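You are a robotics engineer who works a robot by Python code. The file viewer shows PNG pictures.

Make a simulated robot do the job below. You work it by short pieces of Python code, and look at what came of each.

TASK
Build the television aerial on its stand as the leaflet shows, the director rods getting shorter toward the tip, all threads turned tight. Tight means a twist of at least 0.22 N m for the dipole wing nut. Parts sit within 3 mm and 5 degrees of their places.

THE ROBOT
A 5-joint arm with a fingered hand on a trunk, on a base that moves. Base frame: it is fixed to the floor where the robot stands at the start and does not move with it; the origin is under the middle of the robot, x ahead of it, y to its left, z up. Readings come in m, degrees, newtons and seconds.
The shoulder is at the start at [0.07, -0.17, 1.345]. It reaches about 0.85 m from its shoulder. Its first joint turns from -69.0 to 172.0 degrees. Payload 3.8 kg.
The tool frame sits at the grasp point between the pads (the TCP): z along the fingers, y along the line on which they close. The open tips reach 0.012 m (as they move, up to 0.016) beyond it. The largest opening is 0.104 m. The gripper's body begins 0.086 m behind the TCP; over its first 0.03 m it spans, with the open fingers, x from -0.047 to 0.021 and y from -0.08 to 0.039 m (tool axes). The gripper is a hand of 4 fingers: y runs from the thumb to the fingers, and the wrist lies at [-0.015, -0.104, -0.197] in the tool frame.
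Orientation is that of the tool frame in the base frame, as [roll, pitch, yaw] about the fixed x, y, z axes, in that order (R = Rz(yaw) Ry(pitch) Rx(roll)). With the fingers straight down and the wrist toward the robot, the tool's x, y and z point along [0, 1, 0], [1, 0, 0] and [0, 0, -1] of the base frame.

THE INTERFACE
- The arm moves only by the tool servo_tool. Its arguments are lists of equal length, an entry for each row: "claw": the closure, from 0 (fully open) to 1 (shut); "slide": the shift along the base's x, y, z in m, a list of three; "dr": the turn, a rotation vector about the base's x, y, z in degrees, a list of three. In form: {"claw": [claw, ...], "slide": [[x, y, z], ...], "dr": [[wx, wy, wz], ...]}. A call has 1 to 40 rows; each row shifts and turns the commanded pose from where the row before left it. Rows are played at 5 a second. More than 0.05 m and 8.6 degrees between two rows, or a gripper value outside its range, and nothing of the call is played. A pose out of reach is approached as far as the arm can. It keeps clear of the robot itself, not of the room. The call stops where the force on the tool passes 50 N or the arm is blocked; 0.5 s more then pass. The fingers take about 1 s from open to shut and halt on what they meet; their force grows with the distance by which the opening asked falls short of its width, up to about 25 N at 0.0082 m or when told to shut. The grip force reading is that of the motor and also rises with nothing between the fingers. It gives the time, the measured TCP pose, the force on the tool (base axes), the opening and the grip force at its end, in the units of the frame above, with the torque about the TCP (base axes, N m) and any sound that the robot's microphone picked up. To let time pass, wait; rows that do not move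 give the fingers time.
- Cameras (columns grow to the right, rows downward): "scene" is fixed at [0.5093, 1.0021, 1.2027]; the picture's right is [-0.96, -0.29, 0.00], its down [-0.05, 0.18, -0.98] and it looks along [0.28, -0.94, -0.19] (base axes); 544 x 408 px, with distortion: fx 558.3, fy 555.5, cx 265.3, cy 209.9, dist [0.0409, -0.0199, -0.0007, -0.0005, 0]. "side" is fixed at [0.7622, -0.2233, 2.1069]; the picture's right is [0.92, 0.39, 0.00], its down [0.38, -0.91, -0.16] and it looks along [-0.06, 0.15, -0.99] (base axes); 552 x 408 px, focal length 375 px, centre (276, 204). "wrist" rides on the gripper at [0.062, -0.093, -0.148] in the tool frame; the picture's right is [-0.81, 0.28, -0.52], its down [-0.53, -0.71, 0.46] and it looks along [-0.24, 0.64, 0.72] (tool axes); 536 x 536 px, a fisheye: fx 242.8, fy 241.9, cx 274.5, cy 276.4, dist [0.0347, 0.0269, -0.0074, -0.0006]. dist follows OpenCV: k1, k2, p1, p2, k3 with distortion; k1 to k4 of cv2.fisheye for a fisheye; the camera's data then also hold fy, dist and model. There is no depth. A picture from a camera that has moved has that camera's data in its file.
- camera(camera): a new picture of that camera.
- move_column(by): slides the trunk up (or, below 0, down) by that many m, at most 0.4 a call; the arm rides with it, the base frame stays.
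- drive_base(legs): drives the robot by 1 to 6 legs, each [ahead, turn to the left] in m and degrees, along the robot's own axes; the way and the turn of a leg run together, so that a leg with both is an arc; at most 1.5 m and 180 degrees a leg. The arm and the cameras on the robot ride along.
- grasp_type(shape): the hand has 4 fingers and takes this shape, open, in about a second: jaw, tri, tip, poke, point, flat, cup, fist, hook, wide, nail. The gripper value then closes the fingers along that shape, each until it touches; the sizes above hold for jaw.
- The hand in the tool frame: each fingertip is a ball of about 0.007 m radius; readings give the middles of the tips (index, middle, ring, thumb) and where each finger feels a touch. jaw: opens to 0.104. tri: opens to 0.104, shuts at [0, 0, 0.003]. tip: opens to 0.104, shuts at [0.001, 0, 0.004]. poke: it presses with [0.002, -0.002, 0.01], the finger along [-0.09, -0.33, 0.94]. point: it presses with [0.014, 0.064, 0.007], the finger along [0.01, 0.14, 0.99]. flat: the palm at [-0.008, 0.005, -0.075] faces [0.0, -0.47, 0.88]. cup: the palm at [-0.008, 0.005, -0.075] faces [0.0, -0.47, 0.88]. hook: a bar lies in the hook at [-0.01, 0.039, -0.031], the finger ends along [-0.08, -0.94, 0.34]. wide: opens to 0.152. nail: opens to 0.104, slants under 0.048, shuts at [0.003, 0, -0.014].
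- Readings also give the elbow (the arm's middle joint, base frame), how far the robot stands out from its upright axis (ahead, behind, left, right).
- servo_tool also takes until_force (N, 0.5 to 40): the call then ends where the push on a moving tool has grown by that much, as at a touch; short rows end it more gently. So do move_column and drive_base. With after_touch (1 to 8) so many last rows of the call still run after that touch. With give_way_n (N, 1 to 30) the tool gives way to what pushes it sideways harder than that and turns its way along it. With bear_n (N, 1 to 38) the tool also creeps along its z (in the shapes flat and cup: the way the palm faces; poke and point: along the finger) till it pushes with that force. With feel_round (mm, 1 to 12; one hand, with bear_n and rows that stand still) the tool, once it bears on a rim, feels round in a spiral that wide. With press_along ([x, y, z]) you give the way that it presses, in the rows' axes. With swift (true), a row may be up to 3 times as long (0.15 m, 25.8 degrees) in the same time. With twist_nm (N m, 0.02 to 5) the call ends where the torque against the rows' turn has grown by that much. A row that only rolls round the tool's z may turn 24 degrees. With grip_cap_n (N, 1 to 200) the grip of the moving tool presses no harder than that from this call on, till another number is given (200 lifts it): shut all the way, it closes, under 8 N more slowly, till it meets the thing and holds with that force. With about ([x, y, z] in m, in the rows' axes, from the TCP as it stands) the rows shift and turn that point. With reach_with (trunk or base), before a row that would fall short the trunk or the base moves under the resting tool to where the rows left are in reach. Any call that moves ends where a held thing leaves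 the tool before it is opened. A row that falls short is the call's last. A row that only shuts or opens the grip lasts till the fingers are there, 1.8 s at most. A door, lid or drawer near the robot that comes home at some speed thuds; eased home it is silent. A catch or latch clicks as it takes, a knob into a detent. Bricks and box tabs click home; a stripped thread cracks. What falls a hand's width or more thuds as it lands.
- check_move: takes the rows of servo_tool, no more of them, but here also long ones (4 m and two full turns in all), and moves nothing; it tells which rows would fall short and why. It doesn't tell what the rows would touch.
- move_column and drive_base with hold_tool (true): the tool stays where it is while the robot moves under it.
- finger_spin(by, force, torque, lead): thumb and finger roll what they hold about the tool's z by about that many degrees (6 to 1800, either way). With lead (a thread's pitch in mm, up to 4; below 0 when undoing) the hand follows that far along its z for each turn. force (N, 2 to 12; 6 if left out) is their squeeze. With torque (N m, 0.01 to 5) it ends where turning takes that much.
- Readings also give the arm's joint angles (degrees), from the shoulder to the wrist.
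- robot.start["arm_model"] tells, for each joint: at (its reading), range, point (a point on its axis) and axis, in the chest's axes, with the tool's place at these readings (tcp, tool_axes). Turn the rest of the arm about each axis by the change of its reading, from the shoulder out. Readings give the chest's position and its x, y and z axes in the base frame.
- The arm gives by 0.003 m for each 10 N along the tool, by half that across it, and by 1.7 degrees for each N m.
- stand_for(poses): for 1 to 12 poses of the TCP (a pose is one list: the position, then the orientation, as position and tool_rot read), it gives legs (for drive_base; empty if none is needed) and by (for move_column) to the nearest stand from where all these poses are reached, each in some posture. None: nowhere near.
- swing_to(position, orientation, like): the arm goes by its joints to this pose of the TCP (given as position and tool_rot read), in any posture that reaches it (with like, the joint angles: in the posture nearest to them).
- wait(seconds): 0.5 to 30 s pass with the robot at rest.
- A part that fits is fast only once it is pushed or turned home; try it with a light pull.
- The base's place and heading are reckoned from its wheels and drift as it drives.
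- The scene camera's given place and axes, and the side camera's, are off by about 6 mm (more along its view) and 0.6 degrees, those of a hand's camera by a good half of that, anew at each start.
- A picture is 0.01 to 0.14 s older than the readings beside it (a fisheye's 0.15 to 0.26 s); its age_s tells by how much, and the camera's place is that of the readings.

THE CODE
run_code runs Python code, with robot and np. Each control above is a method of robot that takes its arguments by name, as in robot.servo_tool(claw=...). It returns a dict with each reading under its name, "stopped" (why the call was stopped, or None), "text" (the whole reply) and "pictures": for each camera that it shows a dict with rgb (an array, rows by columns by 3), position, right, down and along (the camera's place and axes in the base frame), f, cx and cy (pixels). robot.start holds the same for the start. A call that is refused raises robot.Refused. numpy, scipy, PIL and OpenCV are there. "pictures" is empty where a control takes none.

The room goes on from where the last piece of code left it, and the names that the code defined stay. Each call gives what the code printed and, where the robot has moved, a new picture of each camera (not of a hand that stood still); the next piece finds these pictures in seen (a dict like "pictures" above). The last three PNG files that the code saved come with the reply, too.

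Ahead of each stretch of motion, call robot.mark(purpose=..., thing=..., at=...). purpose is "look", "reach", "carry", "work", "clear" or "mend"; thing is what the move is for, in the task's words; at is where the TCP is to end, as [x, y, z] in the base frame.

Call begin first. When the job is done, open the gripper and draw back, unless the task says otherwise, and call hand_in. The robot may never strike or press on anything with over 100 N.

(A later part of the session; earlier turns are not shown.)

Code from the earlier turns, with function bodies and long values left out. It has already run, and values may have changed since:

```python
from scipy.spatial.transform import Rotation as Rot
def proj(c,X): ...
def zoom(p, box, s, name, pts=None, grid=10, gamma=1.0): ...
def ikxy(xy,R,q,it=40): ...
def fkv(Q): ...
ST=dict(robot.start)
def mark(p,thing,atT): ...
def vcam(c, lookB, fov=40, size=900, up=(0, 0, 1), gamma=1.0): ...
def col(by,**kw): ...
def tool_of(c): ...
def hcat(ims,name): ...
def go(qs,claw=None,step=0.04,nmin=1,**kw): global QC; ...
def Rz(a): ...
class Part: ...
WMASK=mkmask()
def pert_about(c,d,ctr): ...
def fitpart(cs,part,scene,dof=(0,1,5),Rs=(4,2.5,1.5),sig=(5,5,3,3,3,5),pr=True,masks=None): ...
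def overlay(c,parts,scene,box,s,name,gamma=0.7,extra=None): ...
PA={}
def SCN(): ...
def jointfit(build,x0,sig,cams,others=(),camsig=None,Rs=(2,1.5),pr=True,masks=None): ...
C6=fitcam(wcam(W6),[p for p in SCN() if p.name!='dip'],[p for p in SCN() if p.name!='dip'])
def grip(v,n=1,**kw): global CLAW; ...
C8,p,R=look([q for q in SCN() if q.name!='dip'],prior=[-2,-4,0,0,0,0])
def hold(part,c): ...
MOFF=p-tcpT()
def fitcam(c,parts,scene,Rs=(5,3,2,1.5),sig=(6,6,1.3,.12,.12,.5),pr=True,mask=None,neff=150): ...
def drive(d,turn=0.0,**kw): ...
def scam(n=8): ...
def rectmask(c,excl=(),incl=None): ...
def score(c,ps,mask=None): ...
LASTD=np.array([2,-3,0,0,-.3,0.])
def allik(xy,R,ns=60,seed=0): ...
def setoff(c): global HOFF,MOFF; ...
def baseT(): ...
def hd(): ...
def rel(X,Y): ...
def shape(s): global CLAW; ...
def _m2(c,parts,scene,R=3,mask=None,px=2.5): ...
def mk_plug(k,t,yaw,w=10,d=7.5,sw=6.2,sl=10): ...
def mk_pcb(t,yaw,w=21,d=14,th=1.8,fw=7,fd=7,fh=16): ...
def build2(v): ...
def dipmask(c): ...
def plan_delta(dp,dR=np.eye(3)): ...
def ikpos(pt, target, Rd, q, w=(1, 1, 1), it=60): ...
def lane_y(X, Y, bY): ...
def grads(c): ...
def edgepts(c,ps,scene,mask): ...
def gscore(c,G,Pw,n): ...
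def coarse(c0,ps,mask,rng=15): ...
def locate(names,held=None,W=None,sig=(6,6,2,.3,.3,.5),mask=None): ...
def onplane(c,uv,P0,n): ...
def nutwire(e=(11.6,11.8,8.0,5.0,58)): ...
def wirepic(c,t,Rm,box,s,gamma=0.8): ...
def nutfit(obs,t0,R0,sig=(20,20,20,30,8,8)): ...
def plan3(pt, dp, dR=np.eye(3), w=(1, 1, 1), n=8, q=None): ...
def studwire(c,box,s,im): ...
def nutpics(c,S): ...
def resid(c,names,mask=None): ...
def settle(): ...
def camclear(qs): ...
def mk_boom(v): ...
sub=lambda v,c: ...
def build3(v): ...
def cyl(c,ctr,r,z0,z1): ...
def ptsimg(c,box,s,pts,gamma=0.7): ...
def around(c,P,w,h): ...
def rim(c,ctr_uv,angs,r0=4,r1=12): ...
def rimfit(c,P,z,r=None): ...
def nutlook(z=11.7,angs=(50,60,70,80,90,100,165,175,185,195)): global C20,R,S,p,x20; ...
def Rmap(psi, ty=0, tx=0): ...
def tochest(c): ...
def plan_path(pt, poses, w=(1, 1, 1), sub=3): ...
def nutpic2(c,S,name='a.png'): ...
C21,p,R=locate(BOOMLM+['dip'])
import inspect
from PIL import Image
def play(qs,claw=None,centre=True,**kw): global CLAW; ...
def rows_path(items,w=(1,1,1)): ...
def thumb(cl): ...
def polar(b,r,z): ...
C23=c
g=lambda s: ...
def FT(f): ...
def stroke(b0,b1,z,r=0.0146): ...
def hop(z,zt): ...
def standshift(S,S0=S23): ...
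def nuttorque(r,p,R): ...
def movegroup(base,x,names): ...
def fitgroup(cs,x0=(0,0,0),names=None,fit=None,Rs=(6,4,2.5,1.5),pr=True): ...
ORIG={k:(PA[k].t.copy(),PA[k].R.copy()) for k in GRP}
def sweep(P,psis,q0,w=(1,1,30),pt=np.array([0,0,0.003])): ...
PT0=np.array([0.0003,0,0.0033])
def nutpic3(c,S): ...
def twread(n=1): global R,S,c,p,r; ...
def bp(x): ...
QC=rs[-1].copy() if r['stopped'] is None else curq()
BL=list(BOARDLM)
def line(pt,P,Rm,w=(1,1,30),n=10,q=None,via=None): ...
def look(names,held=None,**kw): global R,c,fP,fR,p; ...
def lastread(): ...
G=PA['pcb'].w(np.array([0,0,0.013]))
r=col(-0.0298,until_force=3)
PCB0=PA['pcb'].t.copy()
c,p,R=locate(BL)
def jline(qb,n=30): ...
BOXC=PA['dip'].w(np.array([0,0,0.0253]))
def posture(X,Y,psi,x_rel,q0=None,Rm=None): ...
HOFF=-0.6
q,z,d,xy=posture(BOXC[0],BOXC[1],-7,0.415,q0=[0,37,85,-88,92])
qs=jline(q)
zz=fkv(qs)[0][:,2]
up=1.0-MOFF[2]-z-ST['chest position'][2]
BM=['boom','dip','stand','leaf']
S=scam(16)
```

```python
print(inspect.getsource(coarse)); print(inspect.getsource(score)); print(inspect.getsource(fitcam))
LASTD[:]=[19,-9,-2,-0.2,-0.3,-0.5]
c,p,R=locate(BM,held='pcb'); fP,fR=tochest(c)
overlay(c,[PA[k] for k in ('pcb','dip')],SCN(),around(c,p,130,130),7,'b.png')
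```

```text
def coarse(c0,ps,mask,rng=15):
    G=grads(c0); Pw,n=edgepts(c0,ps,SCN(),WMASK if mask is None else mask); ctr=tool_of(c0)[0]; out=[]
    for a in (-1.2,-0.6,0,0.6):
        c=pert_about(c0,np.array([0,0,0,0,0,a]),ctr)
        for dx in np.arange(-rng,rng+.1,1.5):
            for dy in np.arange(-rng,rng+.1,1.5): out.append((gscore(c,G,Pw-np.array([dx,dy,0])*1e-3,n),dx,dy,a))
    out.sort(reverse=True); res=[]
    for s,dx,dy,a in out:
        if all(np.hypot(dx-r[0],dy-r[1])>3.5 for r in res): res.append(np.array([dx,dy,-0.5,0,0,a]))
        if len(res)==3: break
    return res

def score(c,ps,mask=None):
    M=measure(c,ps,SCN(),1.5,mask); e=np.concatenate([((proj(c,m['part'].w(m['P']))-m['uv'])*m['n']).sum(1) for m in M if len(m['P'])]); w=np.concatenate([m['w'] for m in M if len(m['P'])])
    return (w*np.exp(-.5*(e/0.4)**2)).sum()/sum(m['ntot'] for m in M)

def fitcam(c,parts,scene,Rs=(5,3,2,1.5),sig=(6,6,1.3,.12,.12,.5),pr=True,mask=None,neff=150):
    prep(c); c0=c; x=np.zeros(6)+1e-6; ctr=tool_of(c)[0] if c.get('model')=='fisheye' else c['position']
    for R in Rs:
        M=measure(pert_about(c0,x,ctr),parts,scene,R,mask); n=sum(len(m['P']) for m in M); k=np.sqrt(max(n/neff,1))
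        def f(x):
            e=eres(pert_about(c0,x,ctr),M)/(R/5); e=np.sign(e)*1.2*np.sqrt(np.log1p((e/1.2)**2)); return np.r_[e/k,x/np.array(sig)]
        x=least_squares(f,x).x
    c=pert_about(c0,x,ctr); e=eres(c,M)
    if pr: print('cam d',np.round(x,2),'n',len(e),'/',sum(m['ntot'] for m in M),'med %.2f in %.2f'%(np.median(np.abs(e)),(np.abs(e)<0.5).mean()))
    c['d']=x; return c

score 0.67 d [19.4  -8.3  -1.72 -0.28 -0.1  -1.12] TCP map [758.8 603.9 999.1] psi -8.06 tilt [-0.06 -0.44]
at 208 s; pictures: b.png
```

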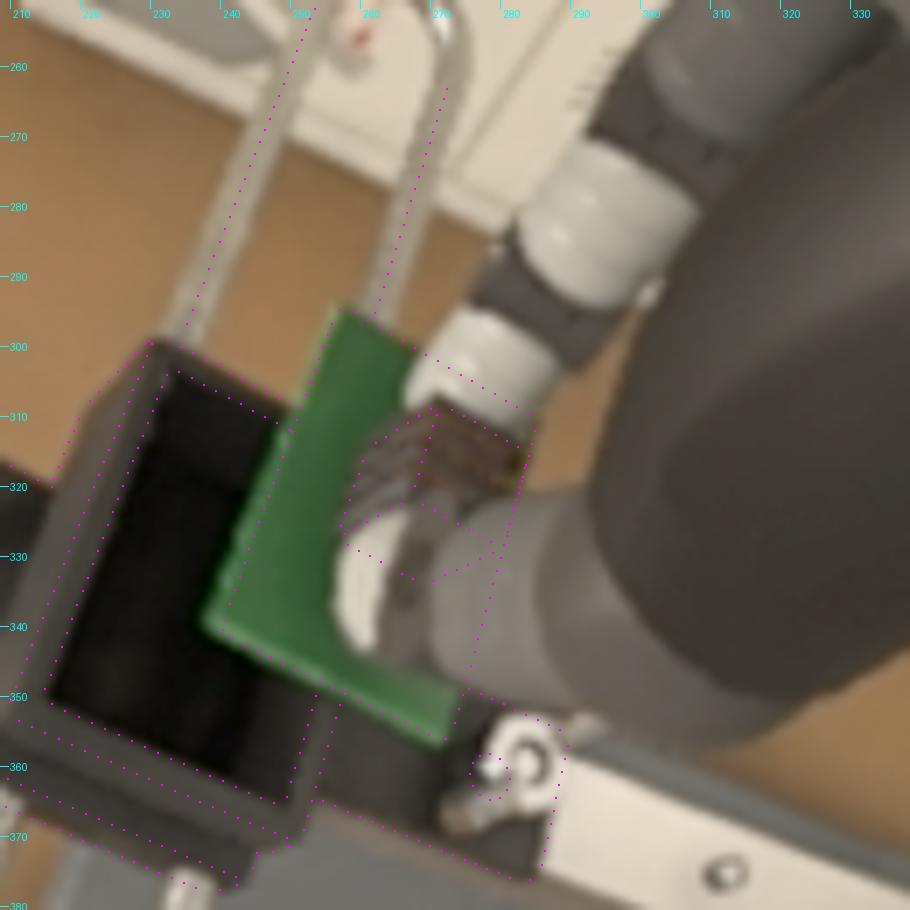

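```python
def coarse(c0,ps,mask,rng=15):
    G=grads(c0); Pw,n=edgepts(c0,ps,SCN(),WMASK if mask is None else mask); ctr=tool_of(c0)[0]; out=[]; L=LASTD.copy()
    for a in L[5]+np.array([-1,-0.5,0,0.5,1]):
        c=pert_about(c0,np.array([0,0,-1.5,-0.1,-0.2,a]),ctr)
        for dx in L[0]+np.arange(-rng,rng+.1,1.5):
            for dy in L[1]+np.arange(-rng,rng+.1,1.5): out.append((gscore(c,G,Pw-np.array([dx,dy,0])*1e-3,n),dx,dy,a))
    out.sort(reverse=True); res=[]
    for s,dx,dy,a in out:
        if all(np.hypot(dx-r[0],dy-r[1])>3.5 for r in res): res.append(np.array([dx,dy,-1.5,-0.1,-0.2,a]))
        if len(res)==3: break
    return res
def slocal(S,names,box):
    m=rectmask(S,incl=[(box[0],box[1]),(box[2],box[1]),(box[2],box[3]),(box[0],box[3])])
    return fitcam(S,[PA[k] for k in names],SCN(),Rs=(2,1.5),sig=(0.01,0.01,0.01,0.2,0.2,0.2),mask=m)
Sl=slocal(S,['dip'],(85,283,165,325))
pp,RR=p,R
PA['pcb'].t=p+R@np.array([0,-0.0008,0.0158])
def bp6(x):
    P_=Part('pcb',np.array([x['x'],x['y'],x['z']]),0,boxes=[(-x['w'],x['w'],-x['d'],x['d'],0,x['th']),(-6,6,-5.9,5.9,x['th'],18)]); P_.R=Rot.from_euler('xyz',[x['rx'],x['ry'],x['rz']],degrees=True).as_matrix(); return [P_]
t=PA['pcb'].t*1000; e=Rot.from_matrix(PA['pcb'].R).as_euler('xyz',degrees=True)
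mw=rectmask(c,excl=[[(255,345),(255,325),(268,318),(300,318),(300,352),(275,350)],[(264,308),(272,292),(300,292),(290,316)]])
ms=rectmask(Sl,excl=[[(121,255),(140,255),(135,275),(122,275)],[(105,255),(115,255),(115,271.5),(108,271.5)]])
out,_=jointfit(bp6,dict(x=t[0],y=t[1],z=t[2],rx=e[0],ry=e[1],rz=e[2],w=21.3,d=14.3,th=2),{'*':3,'w':0.5,'d':0.5,'th':0.3},[c,Sl],Rs=(3,2,1.5),masks=[mw,ms])
PA['pcb']=bp6(out)[0]; hold(PA['pcb'],c)
overlay(c,[PA[k] for k in ('pcb','dip')],SCN(),around(c,p,100,100),9,'b.png')
overlay(Sl,[PA[k] for k in ('pcb','dip')],SCN(),(85,245,165,325),11,'a.png')
```

```text
cam d [-0.    0.   -0.   -0.12  0.18  0.05] n 213 / 228 med 0.33 in 0.70
{'x': 757.18, 'y': 604.87, 'z': 983.6, 'rx': 1.23, 'ry': 0.25, 'rz': -7.16, 'w': 21.43, 'd': 14.75, 'th': 1.96} n 106 med 0.20
in hand [ 0.8 -1.7 15.5] [ 1.68  0.25 90.9 ]
at 208 s; pictures: b.png, a.png
```

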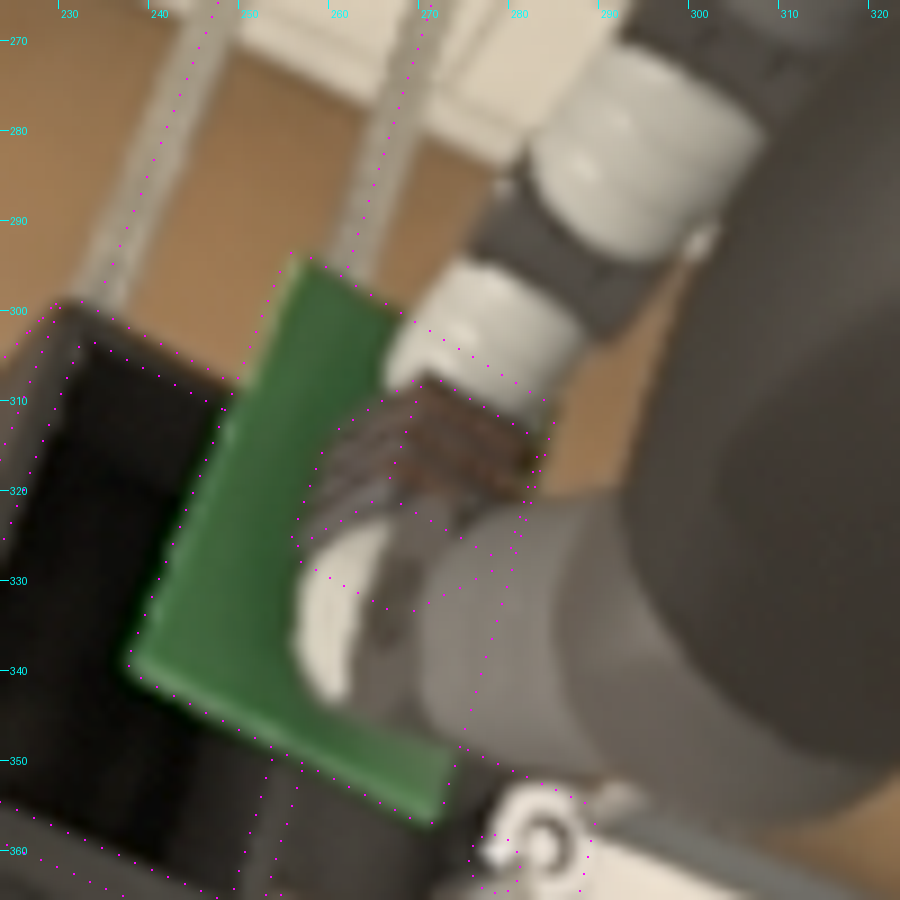

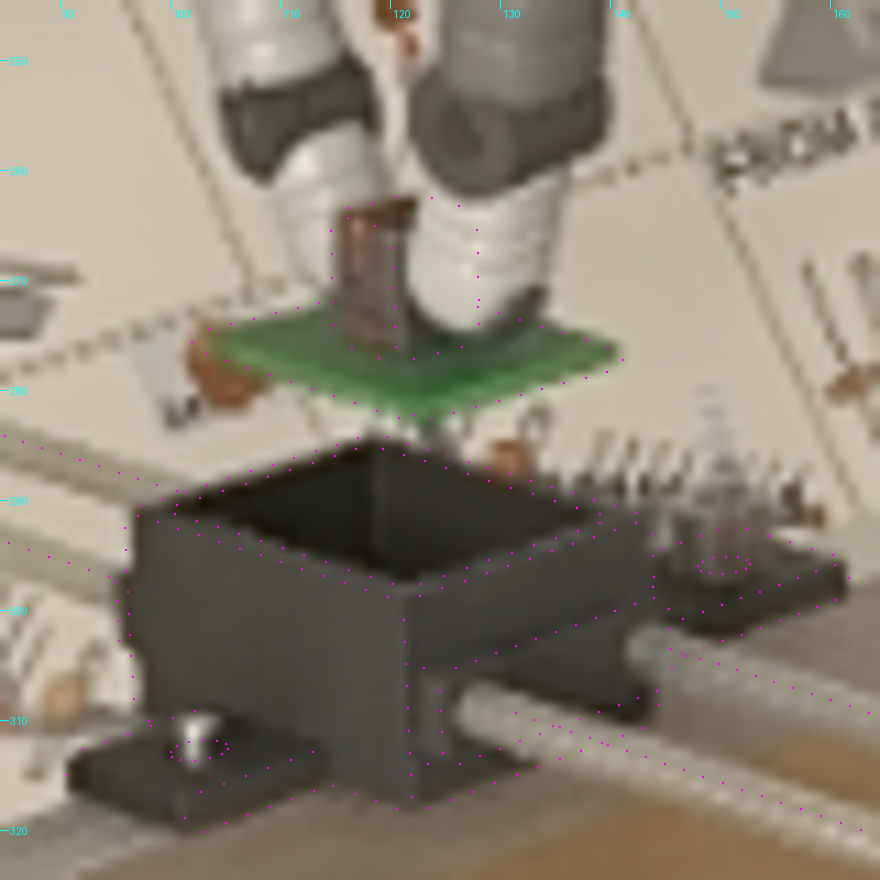

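```python
def toplace(name,P,Rp,ptl=(0,0,0),w=(1,1,30),n=6,via=None):
    h=PA[name].inhand; pt=h[0]+h[1]@np.array(ptl,float); return line(pt,P,Rp@h[1].T,w=w,n=n,via=via)
def fitpcb():
    global S,Sl
    S=scam(16); Sl=slocal(S,['dip'],(85,283,165,325)); t=PA['pcb'].t*1000; e=Rot.from_matrix(PA['pcb'].R).as_euler('xyz',degrees=True)
    u,v=proj(Sl,p)[0]-proj(Sl,pp)[0]; ms=rectmask(Sl,excl=[np.array([(121,255),(140,255),(135,275),(122,275)])+[u,v],np.array([(105,255),(115,255),(115,271.5),(108,271.5)])+[u,v]])
    out,_=jointfit(bp6,dict(x=t[0],y=t[1],z=t[2],rx=e[0],ry=e[1],rz=e[2],w=21.43,d=14.7,th=2),{'*':1.5,'w':0.05,'d':0.05,'th':0.05},[c,Sl],Rs=(2,1.5),masks=[mw,ms])
    PA['pcb']=bp6(out)[0]; hold(PA['pcb'],c); D=PA['dip']
    print('pcb in box frame',np.round(D.R.T@(PA['pcb'].t-BOXC)*1000,2),'yaw %.2f'%(PA['pcb'].yaw()-D.yaw()))
    overlay(c,[PA[k] for k in ('pcb','dip')],SCN(),around(c,p+[0,0,-0.01],90,90),10,'b.png')
    overlay(Sl,[PA[k] for k in ('pcb','dip')],SCN(),(90,262,155,310),14,'a.png')
qs=toplace('pcb',BOXC+[0,0,0.003],PA['dip'].R)
mark('carry','balun board',BOXC+[0,0,0.019]-MOFF)
go(qs,nmin=4)
look(BM,held='pcb'); fitpcb()
```

```text
gives max [1.9 0.6 0. ] last [ 1.9  0.6 -0. ] q [  9.  36.  79. -90.  88.]
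t 209.0 stop: None | T [0.7345 0.619  0.9825] rot [-178.0, 1.1, 70.1] F [-0.3, -0.5, -0.8] tq [0.0, 0.02, -0.02] gap 0.0068 gf 4.9
score 0.62 d [ 18.85 -10.96  -2.49  -0.26  -0.18  -1.03] TCP map [751.9 613.7 987.7] psi -5.79 tilt [-1.97 -1.21]
cam d [-0.    0.   -0.   -0.1   0.16  0.04] n 189 / 203 med 0.31 in 0.68
{'x': 750.07, 'y': 613.94, 'z': 971.69, 'rx': -1.63, 'ry': 1.9, 'rz': -5.49, 'w': 21.44, 'd': 14.7, 'th': 2.0} n 117 med 0.16
in hand [ 0.5 -1.4 16.1] [-0.24  0.05 90.31]
pcb in box frame [ 0.42 -1.7   2.88] yaw -0.67
at 210 s; pictures: scene, wrist, side, b.png, a.png
```

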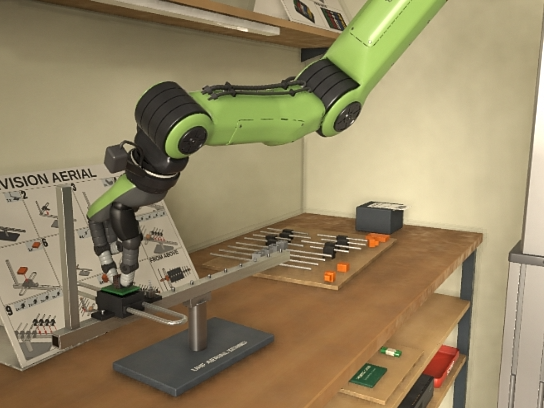

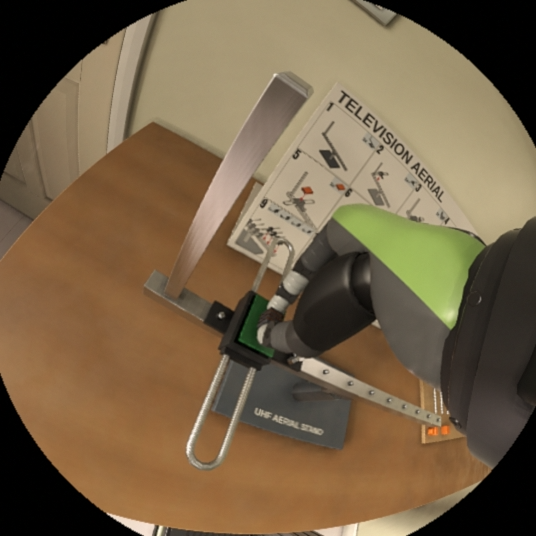

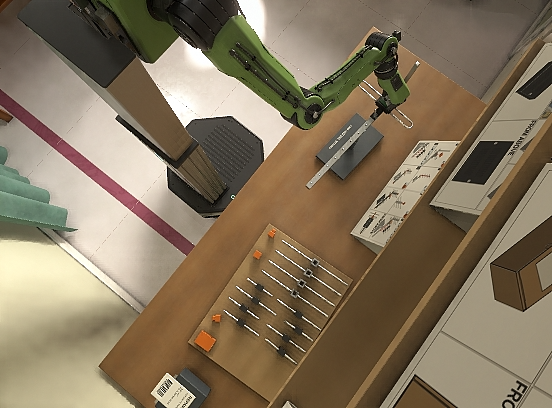

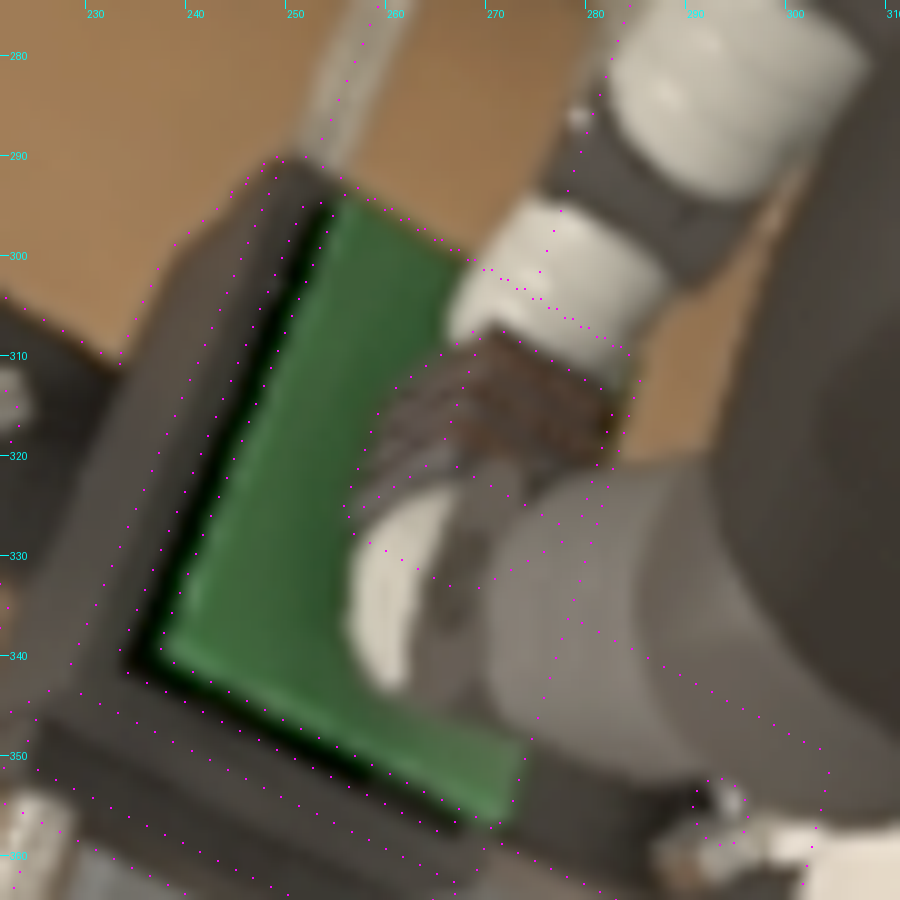

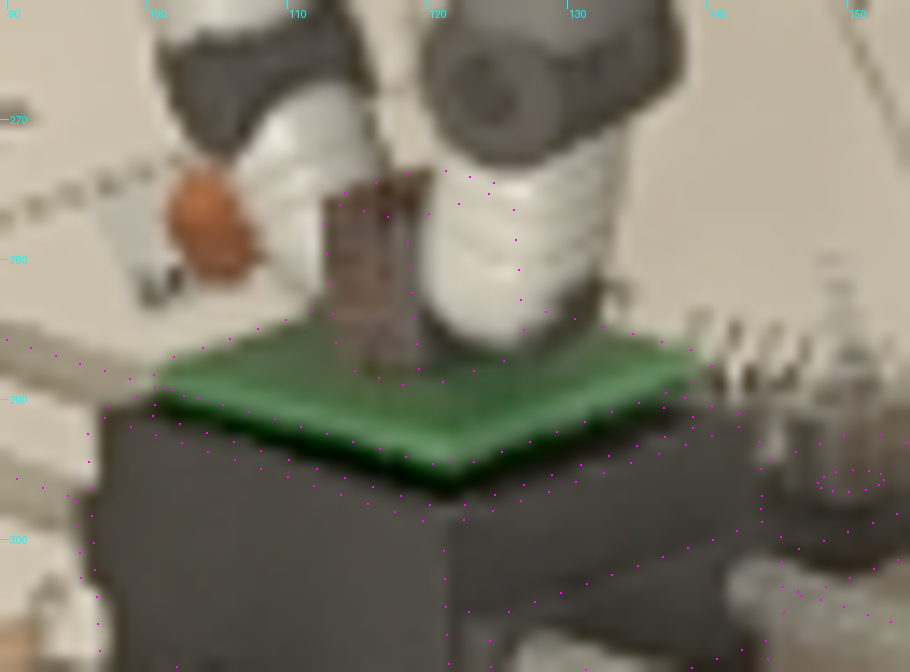

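```python
D=PA['dip']; cur=PA['pcb'].t.copy()
tgt=cur+D.R@np.array([-0.0005,0.0011,-0.0005])
qs=toplace('pcb',tgt,D.R,n=2)
mark('carry','balun board',BOXC+[0,0,0.004]-MOFF)
r=play(qs); QC=qs[-1].copy()
r=col(-0.0135,until_force=2)
look(BM,held='pcb'); lastread(); fitpcb()
```

```text
gives max [1.2 0.3 0. ] last [ 1.2  0.3 -0. ] q [  8.  36.  80. -88.  90.]
t 210.2 stop: None | T [0.7341 0.6191 0.9821] rot [-178.5, -0.9, 71.0] F [0.6, 0.2, -0.6] tq [-0.03, 0.04, -0.02] gap 0.0068 gf 4.5
t 211.8 stop: None | T [0.7348 0.6185 0.9689] rot [-178.5, -0.9, 71.0] F [-0.8, 0.3, 0.0] tq [0.02, 0.03, 0.0] gap 0.0068 gf 4.5
score 0.67 d [18.3  -9.23 -1.9  -0.26 -0.19 -0.99] TCP map [751.6 614.3 972.8] psi -4.93 tilt [-1.31  0.57]
F [-0.2  0.1  0.3] tips [[0.0007, 0.0097, 0.0053], [-0.0098, -0.0021, -0.0568], [-0.0253, -0.0055, -0.0642], [0.0006, -0.0145, 0.0031]] touch [[0.0008, 0.0066, 0.0038], None, None, [-0.0001, -0.0084, 0.0024]] gap 0.0068 gf 4.7 []
cam d [-0.    0.   -0.   -0.09  0.14  0.03] n 207 / 225 med 0.30 in 0.67
{'x': 750.33, 'y': 615.19, 'z': 956.67, 'rx': -0.42, 'ry': 1.14, 'rz': -5.14, 'w': 21.43, 'd': 14.7, 'th': 2.0} n 78 med 0.17
in hand [ 0.7 -1.  16.2] [-0.87 -0.21 89.79]
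pcb in box frame [  0.63  -0.4  -12.14] yaw -0.33
at 212 s; pictures: scene, wrist, side, b.png, a.png
```

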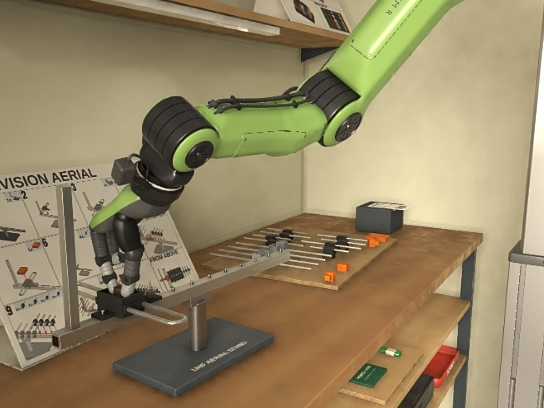

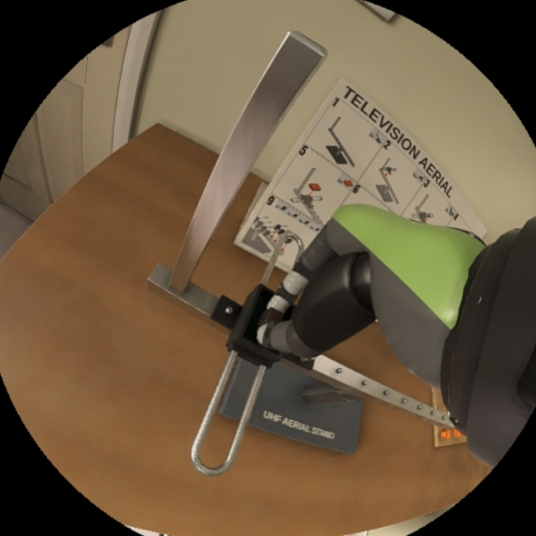

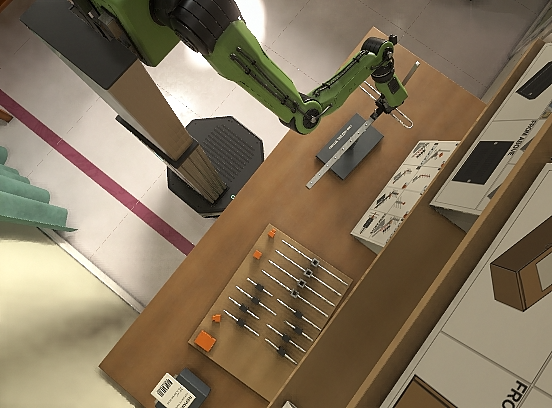

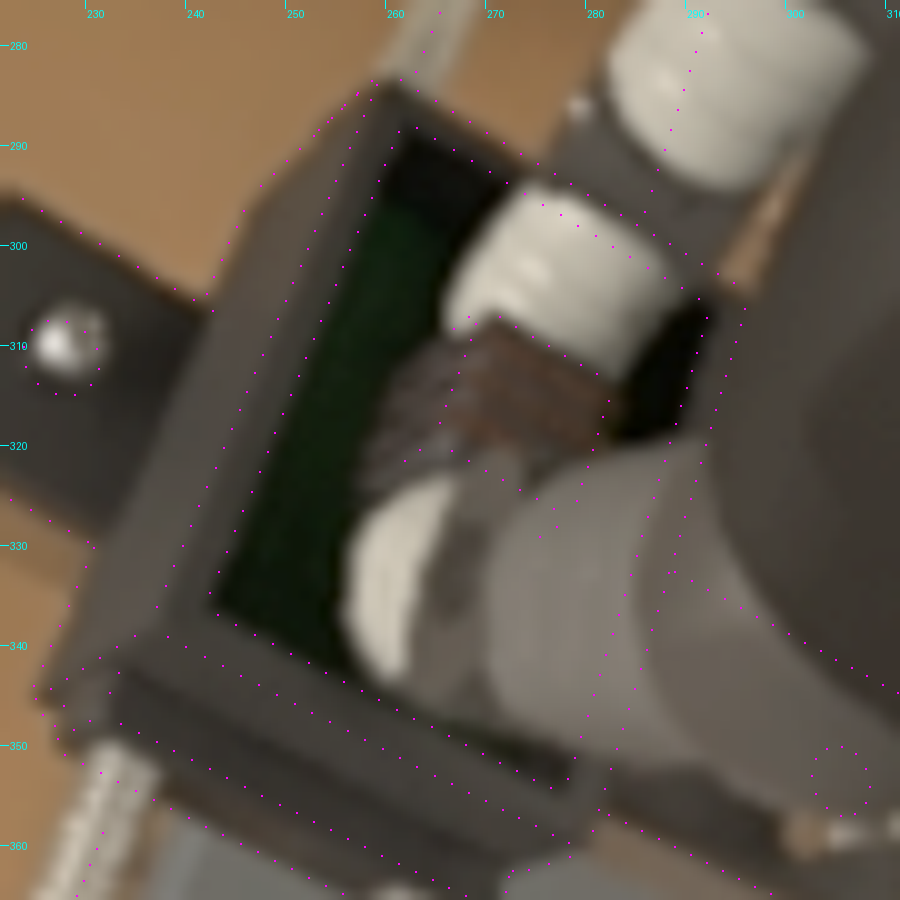

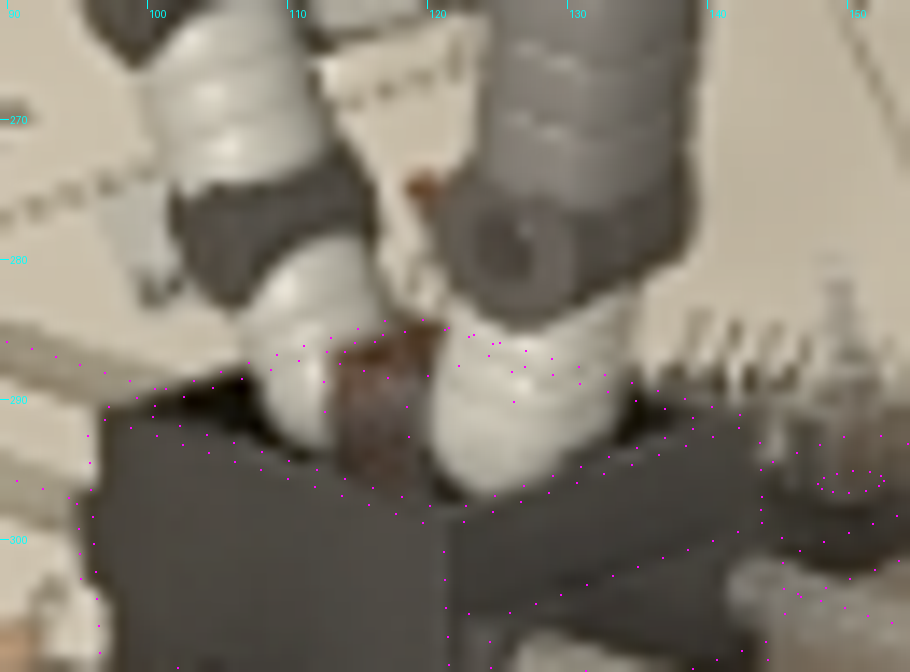

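```python
r=col(-0.010,until_force=2)
settle(); lastread()
c,p,R=locate(BM,held='pcb'); print('pcb depth',np.round((PA['pcb'].t-BOXC)*1000,1))
S=scam(8); zoom(S,(90,262,155,310),14,'a.png',gamma=0.7); zoom(c,around(c,p+[0,0,-0.01],90,90),10,'b.png',gamma=0.6)
```

```text
t 213.5 stop: the force on the tool changed by as much as was asked; the commanded pose is now the measured one | T [0.7334 0.6196 0.9635] rot [-178.5, -0.9, 71.0] F [-0.9, 0.1, -0.1] tq [0.01, -0.03, 0.0] gap 0.0069 gf 4.3
F [-0.4  0.   1.1] tips [[0.001, 0.0098, 0.0052], [-0.0089, -0.0017, -0.0558], [-0.0256, -0.0048, -0.0628], [0.0006, -0.0145, 0.0031]] touch [[0.0009, 0.0089, 0.0034], None, None, [-0.0006, -0.0091, 0.004]] gap 0.0086 gf 4.8 []
score 0.68 d [21.08 -8.69 -1.45 -0.2  -0.23 -1.11] TCP map [751.2 614.1 968. ] psi -4.89 tilt [-1.3  0.6]
pcb depth [  0.1  -0.6 -17. ]
at 214 s; pictures: scene, wrist, side, a.png, b.png
```

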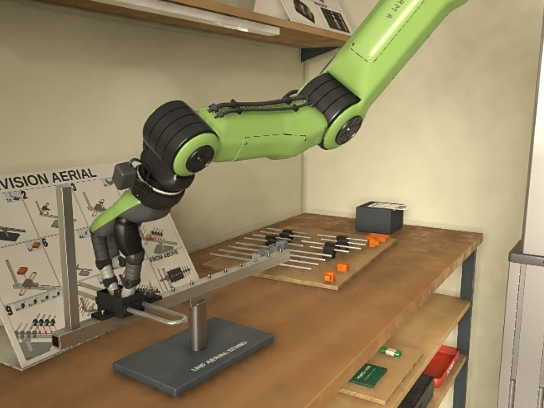

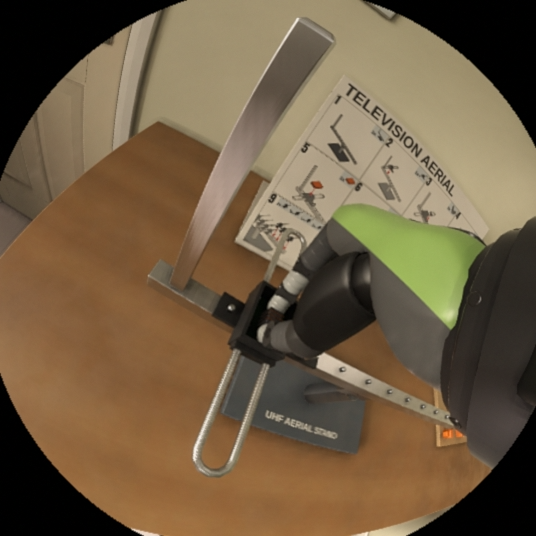

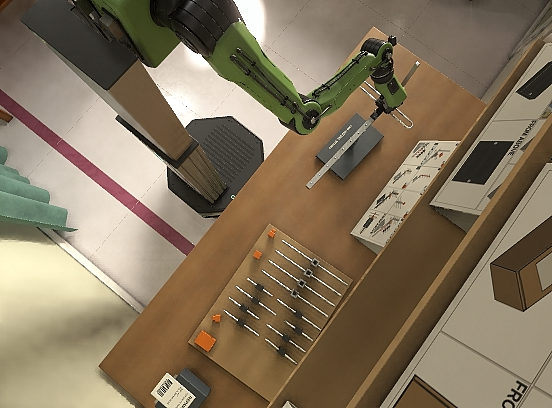

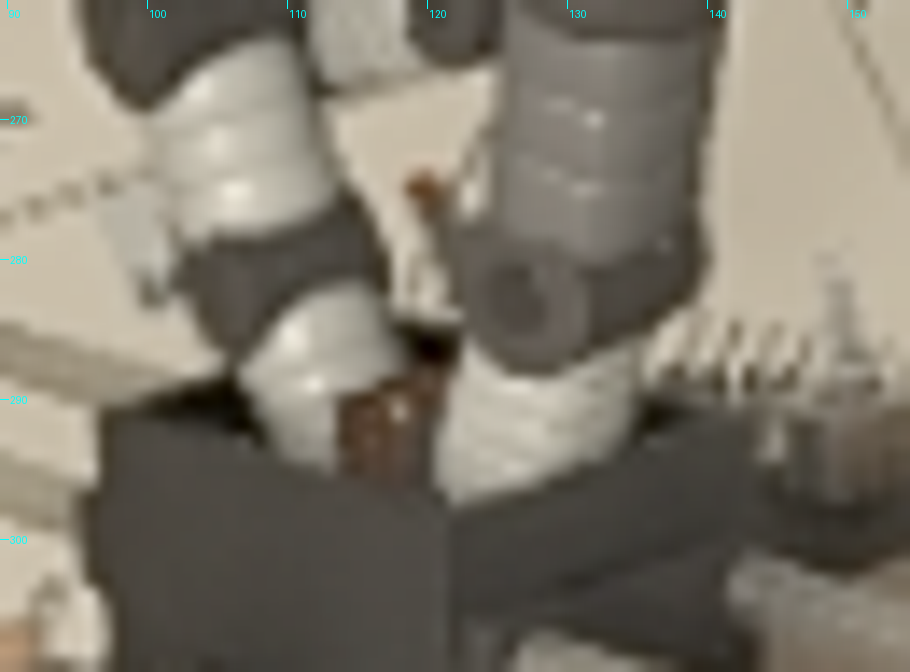

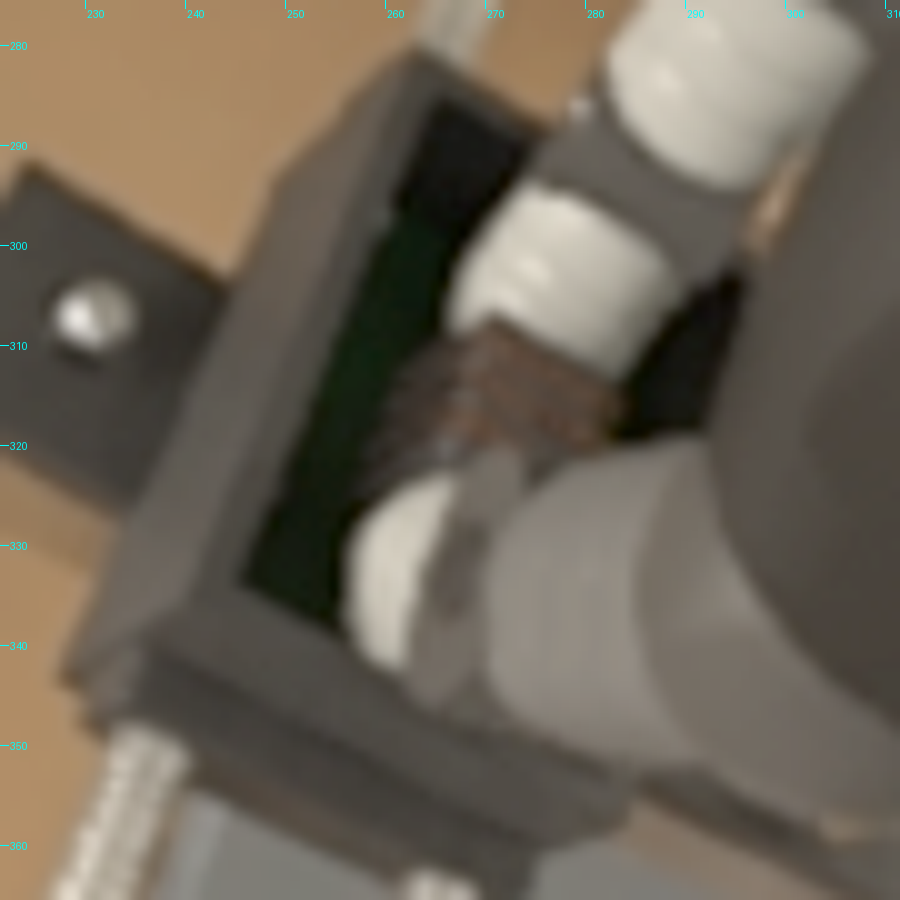

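```python
fP,fR=tochest(c); a0=p+R@PT0
qs=rows_path([(PT0,a0+[0,0,dz],R) for dz in (0.0008,0.002,0.004)],w=(1,1,30))
mark('clear','balun board',BOXC+[0,0,0.035]-MOFF)
r=play(qs,claw=[0.85,0.83,0.82]); QC=qs[-1].copy()
col(min(0.03,ST['trunk travel left (down, up)'][1]-0.002))
look(BM); lastread()
D=PA['dip']; PA['pcb'].R=D.R.copy(); PA['pcb'].t=D.w(np.array([0,0,0.0045]))
S=scam(12); overlay(S,[PA[k] for k in ('pcb','dip')],SCN(),(90,262,155,310),14,'a.png',gamma=0.6); 
hcat([zoom(c,around(c,BOXC,80,80),9,None,gamma=0.5),overlay(c,[PA['pcb']],[PA['pcb']],around(c,BOXC,80,80),9,None,gamma=0.5)],'b.png')
```

```text
orientation gives: max [0.2 0.1 0. ] last [-0.2 -0.1  0. ]
t 215.1 stop: None | T [0.7343 0.6199 0.967 ] rot [-178.7, -0.8, 71.0] F [0.0, -0.1, 0.0] tq [0.0, -0.05, 0.02] gap 0.0202 gf 0.0
t 216.2 stop: None | T [0.7354 0.6193 0.9932] rot [-178.6, -0.6, 70.9] F [0.3, -1.0, 0.3] tq [-0.01, 0.02, 0.0] gap 0.021 gf 0.0
score 0.64 d [18.74 -9.26 -2.17 -0.22 -0.15 -0.96] TCP map [751.3 614.  998.5] psi -4.96 tilt [-1.2   0.55]
F [-0.6  0.1  0. ] tips [[0.0001, 0.0171, 0.0034], [-0.0093, -0.0039, -0.0491], [-0.0256, -0.0075, -0.0563], [0.0014, -0.0174, 0.0037]] touch None gap 0.0193 gf 0.0 []
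at 217 s; pictures: scene, wrist, side, a.png, b.png
```

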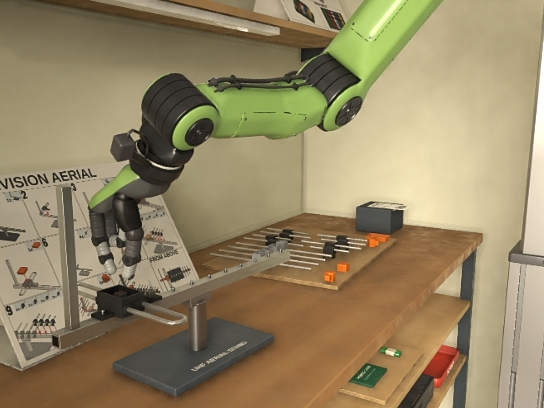

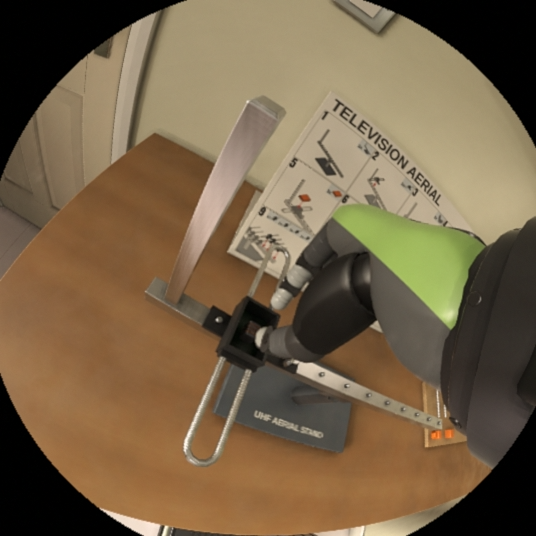

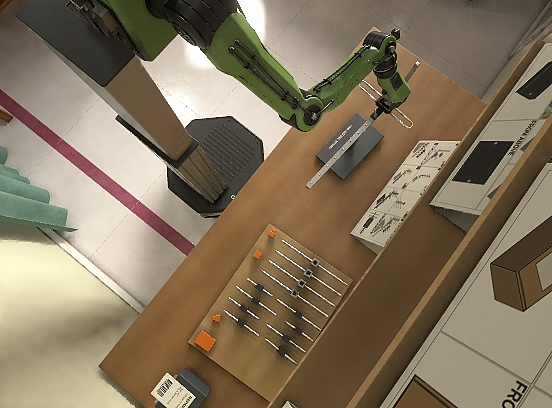

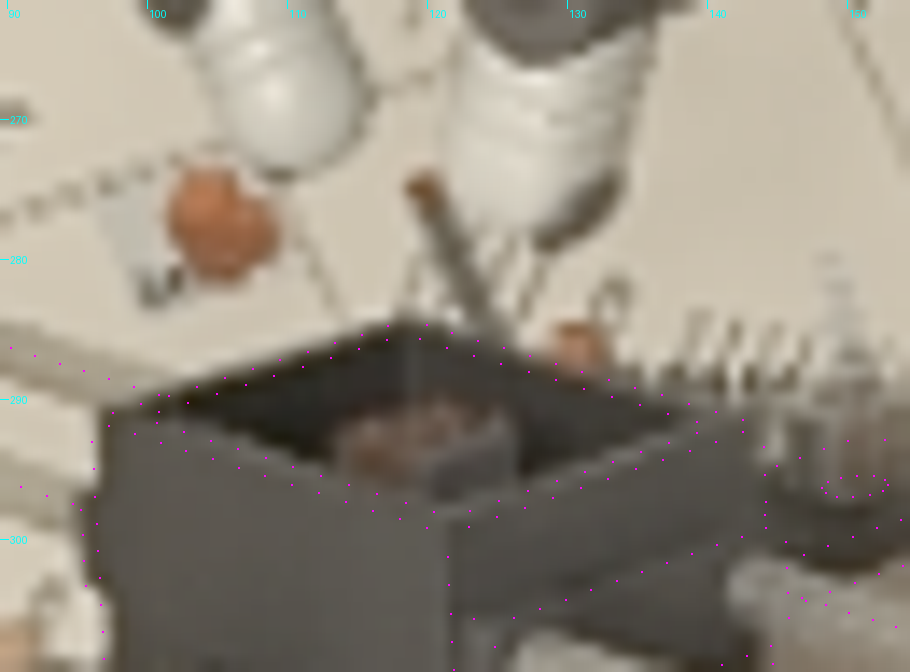

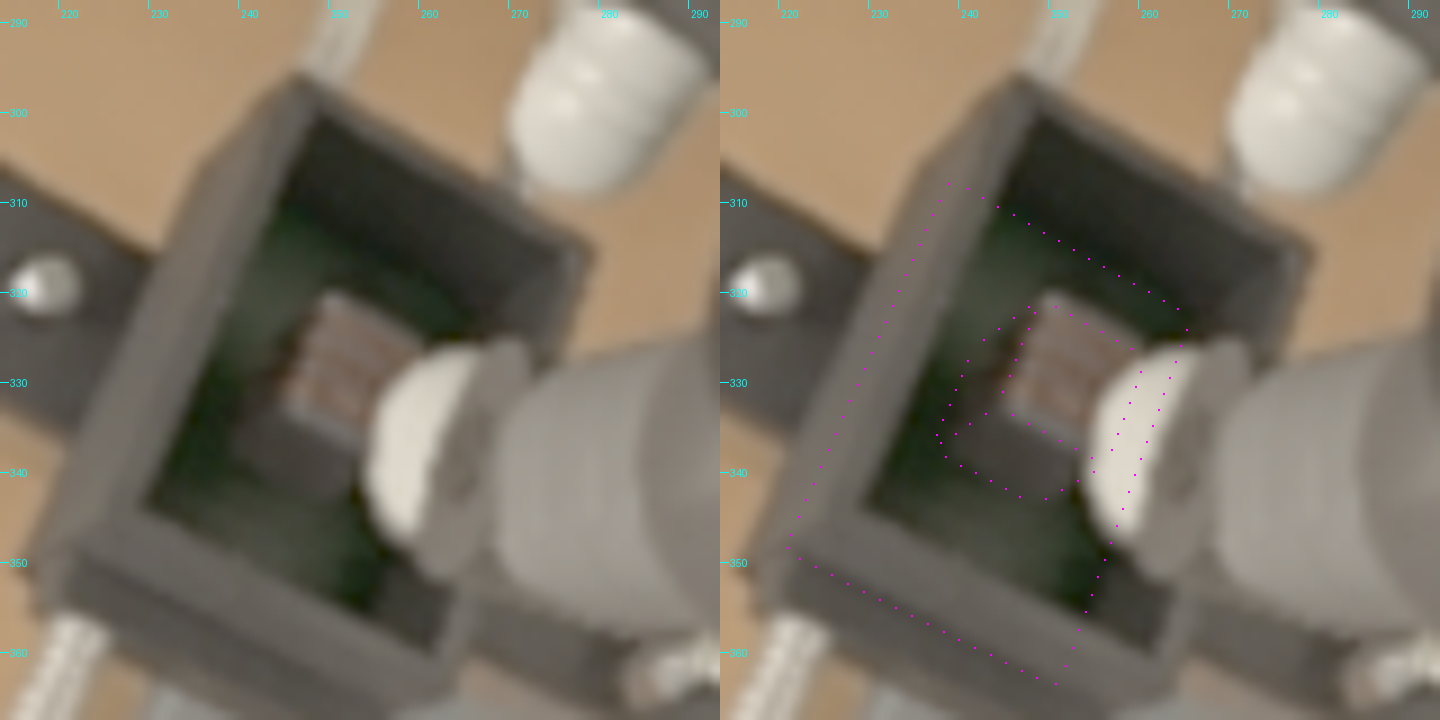

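```python
def rectpts(t,Rm,z,w=0.022,d=0.0149,n=25):
    P_=[(x,y,z) for x in np.linspace(-w,w,n) for y in (-d,d)]+[(x,y,z) for y in np.linspace(-d,d,n) for x in (-w,w)]
    return t+np.array(P_)@Rm.T
def stretch(cc,lo,hi):
    d=dict(cc); a=cc.get('rgbf',cc['rgb']); d['rgb']=np.clip((a-lo)/(hi-lo)*255,0,255).astype(np.uint8); return d
t0,R0=ORIG['dip']
ims=[]
for cc in (C21,C23):
    for z in (0.003,0.006):
        ims.append(zoom(stretch(cc,0,50),around(cc,t0+[0,0,0.015],70,90),5.5,None,pts=proj(cc,rectpts(t0,R0,z,n=8))))
hcat(ims,'a.png')
ims=[zoom(stretch(c,0,70),around(c,BOXC,70,80),7,None,pts=proj(c,rectpts(D.t,D.R,z,n=8))) for z in (0.005,0.0065,0.008)]
hcat(ims,'b.png')
```

```text
at 217 s; pictures: a.png, b.png
```

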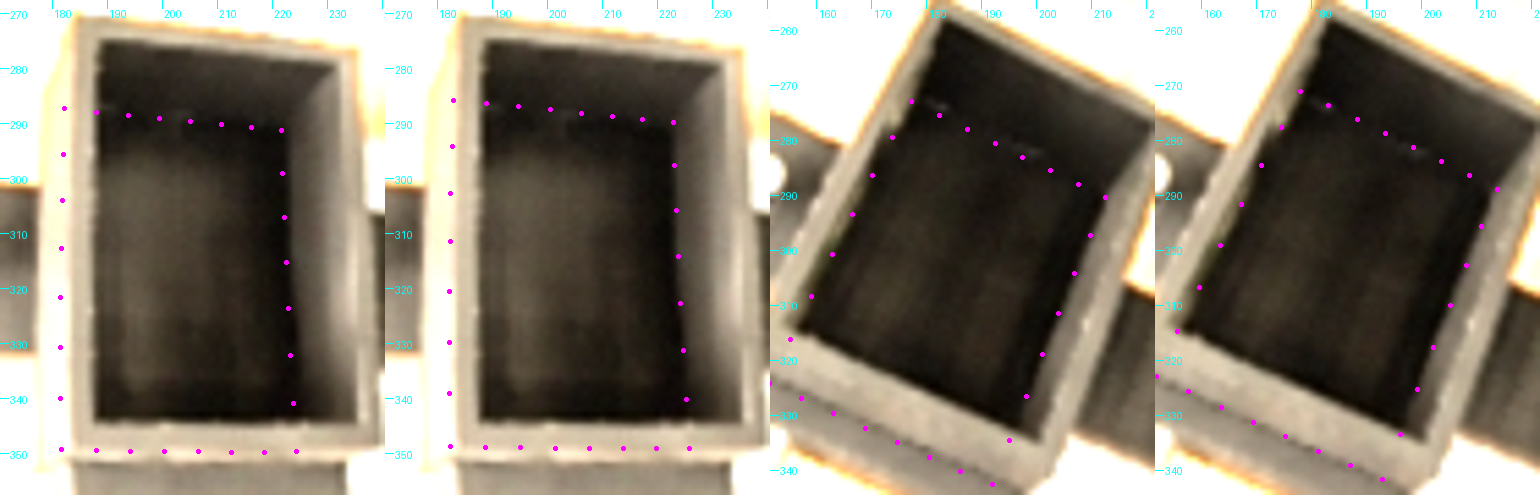

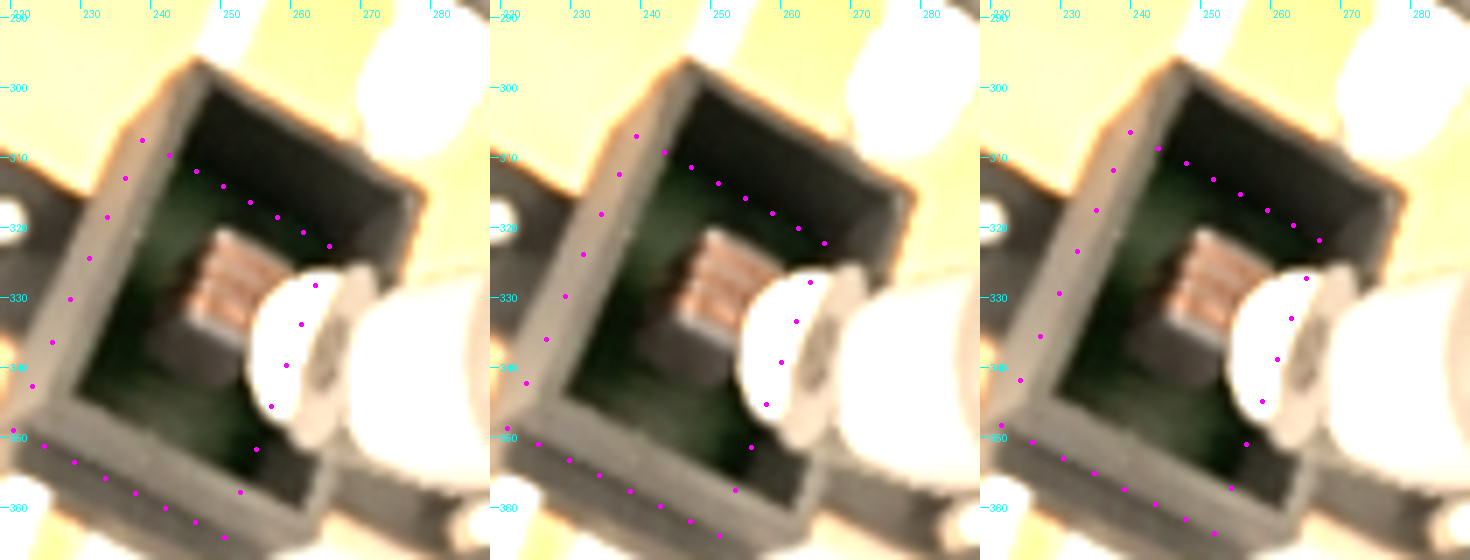

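```python
GRP=['boom','dip','stand','pcb']
L_=PA['lid']; print(L_.info(),baseT(),hd())
for bY in (-0.317,-0.30):
    xy=lane_y(L_.t[0],L_.t[1],bY); print(bY,np.round(xy,3))
    for psi in (4.3,94.3,184.3,274.3):
        for s in allik(xy,Rz(-hd())@Rmap(psi)): print('   ',psi,s if not isinstance(s,tuple) else [np.round(a,3) for a in s])
for x in (0.28,0.30,0.32,0.35,0.4): q,z,d,xy=posture(BOXC[0],BOXC[1],85.2,x,q0=[-53,78,90,0,78]); print(x,np.round(q),round(z,3))
hcat([Image.fromarray(vcam(C6,L_.t+[0,0,0.006],fov=30,size=600,gamma=0.8)['rgb']),Image.fromarray(vcam(C8,L_.t+[0,0,0.006],fov=30,size=600,gamma=0.8)['rgb'])],'a.png')
```

```text
lid t=[ 766.  -346.9  835.8] rpy=[0.   0.   4.29] [0.243  0.1814 1.4861] 89.75133008367652
-0.317 [-0.028 -0.525]
    94.3 [array([-55.95 ,  43.884,  49.29 ,  44.671,  40.187]), np.float64(-0.604)]
-0.3 [-0.045 -0.525]
    94.3 [array([-56.042,  42.973,  46.503,  47.526,  39.274]), np.float64(-0.603)]
0.28 [-52.  72.  92.  -5.  76.] -0.513
0.3 [-52.  76.  93.  -6.  80.] -0.498
0.32 [-53.  80.  94.  -7.  84.] -0.482
0.35 [-53.  87.  95.  -8.  91.] -0.459
0.4 [-53.  98.  95.  -8. 101.] -0.422
at 217 s; pictures: a.png
```

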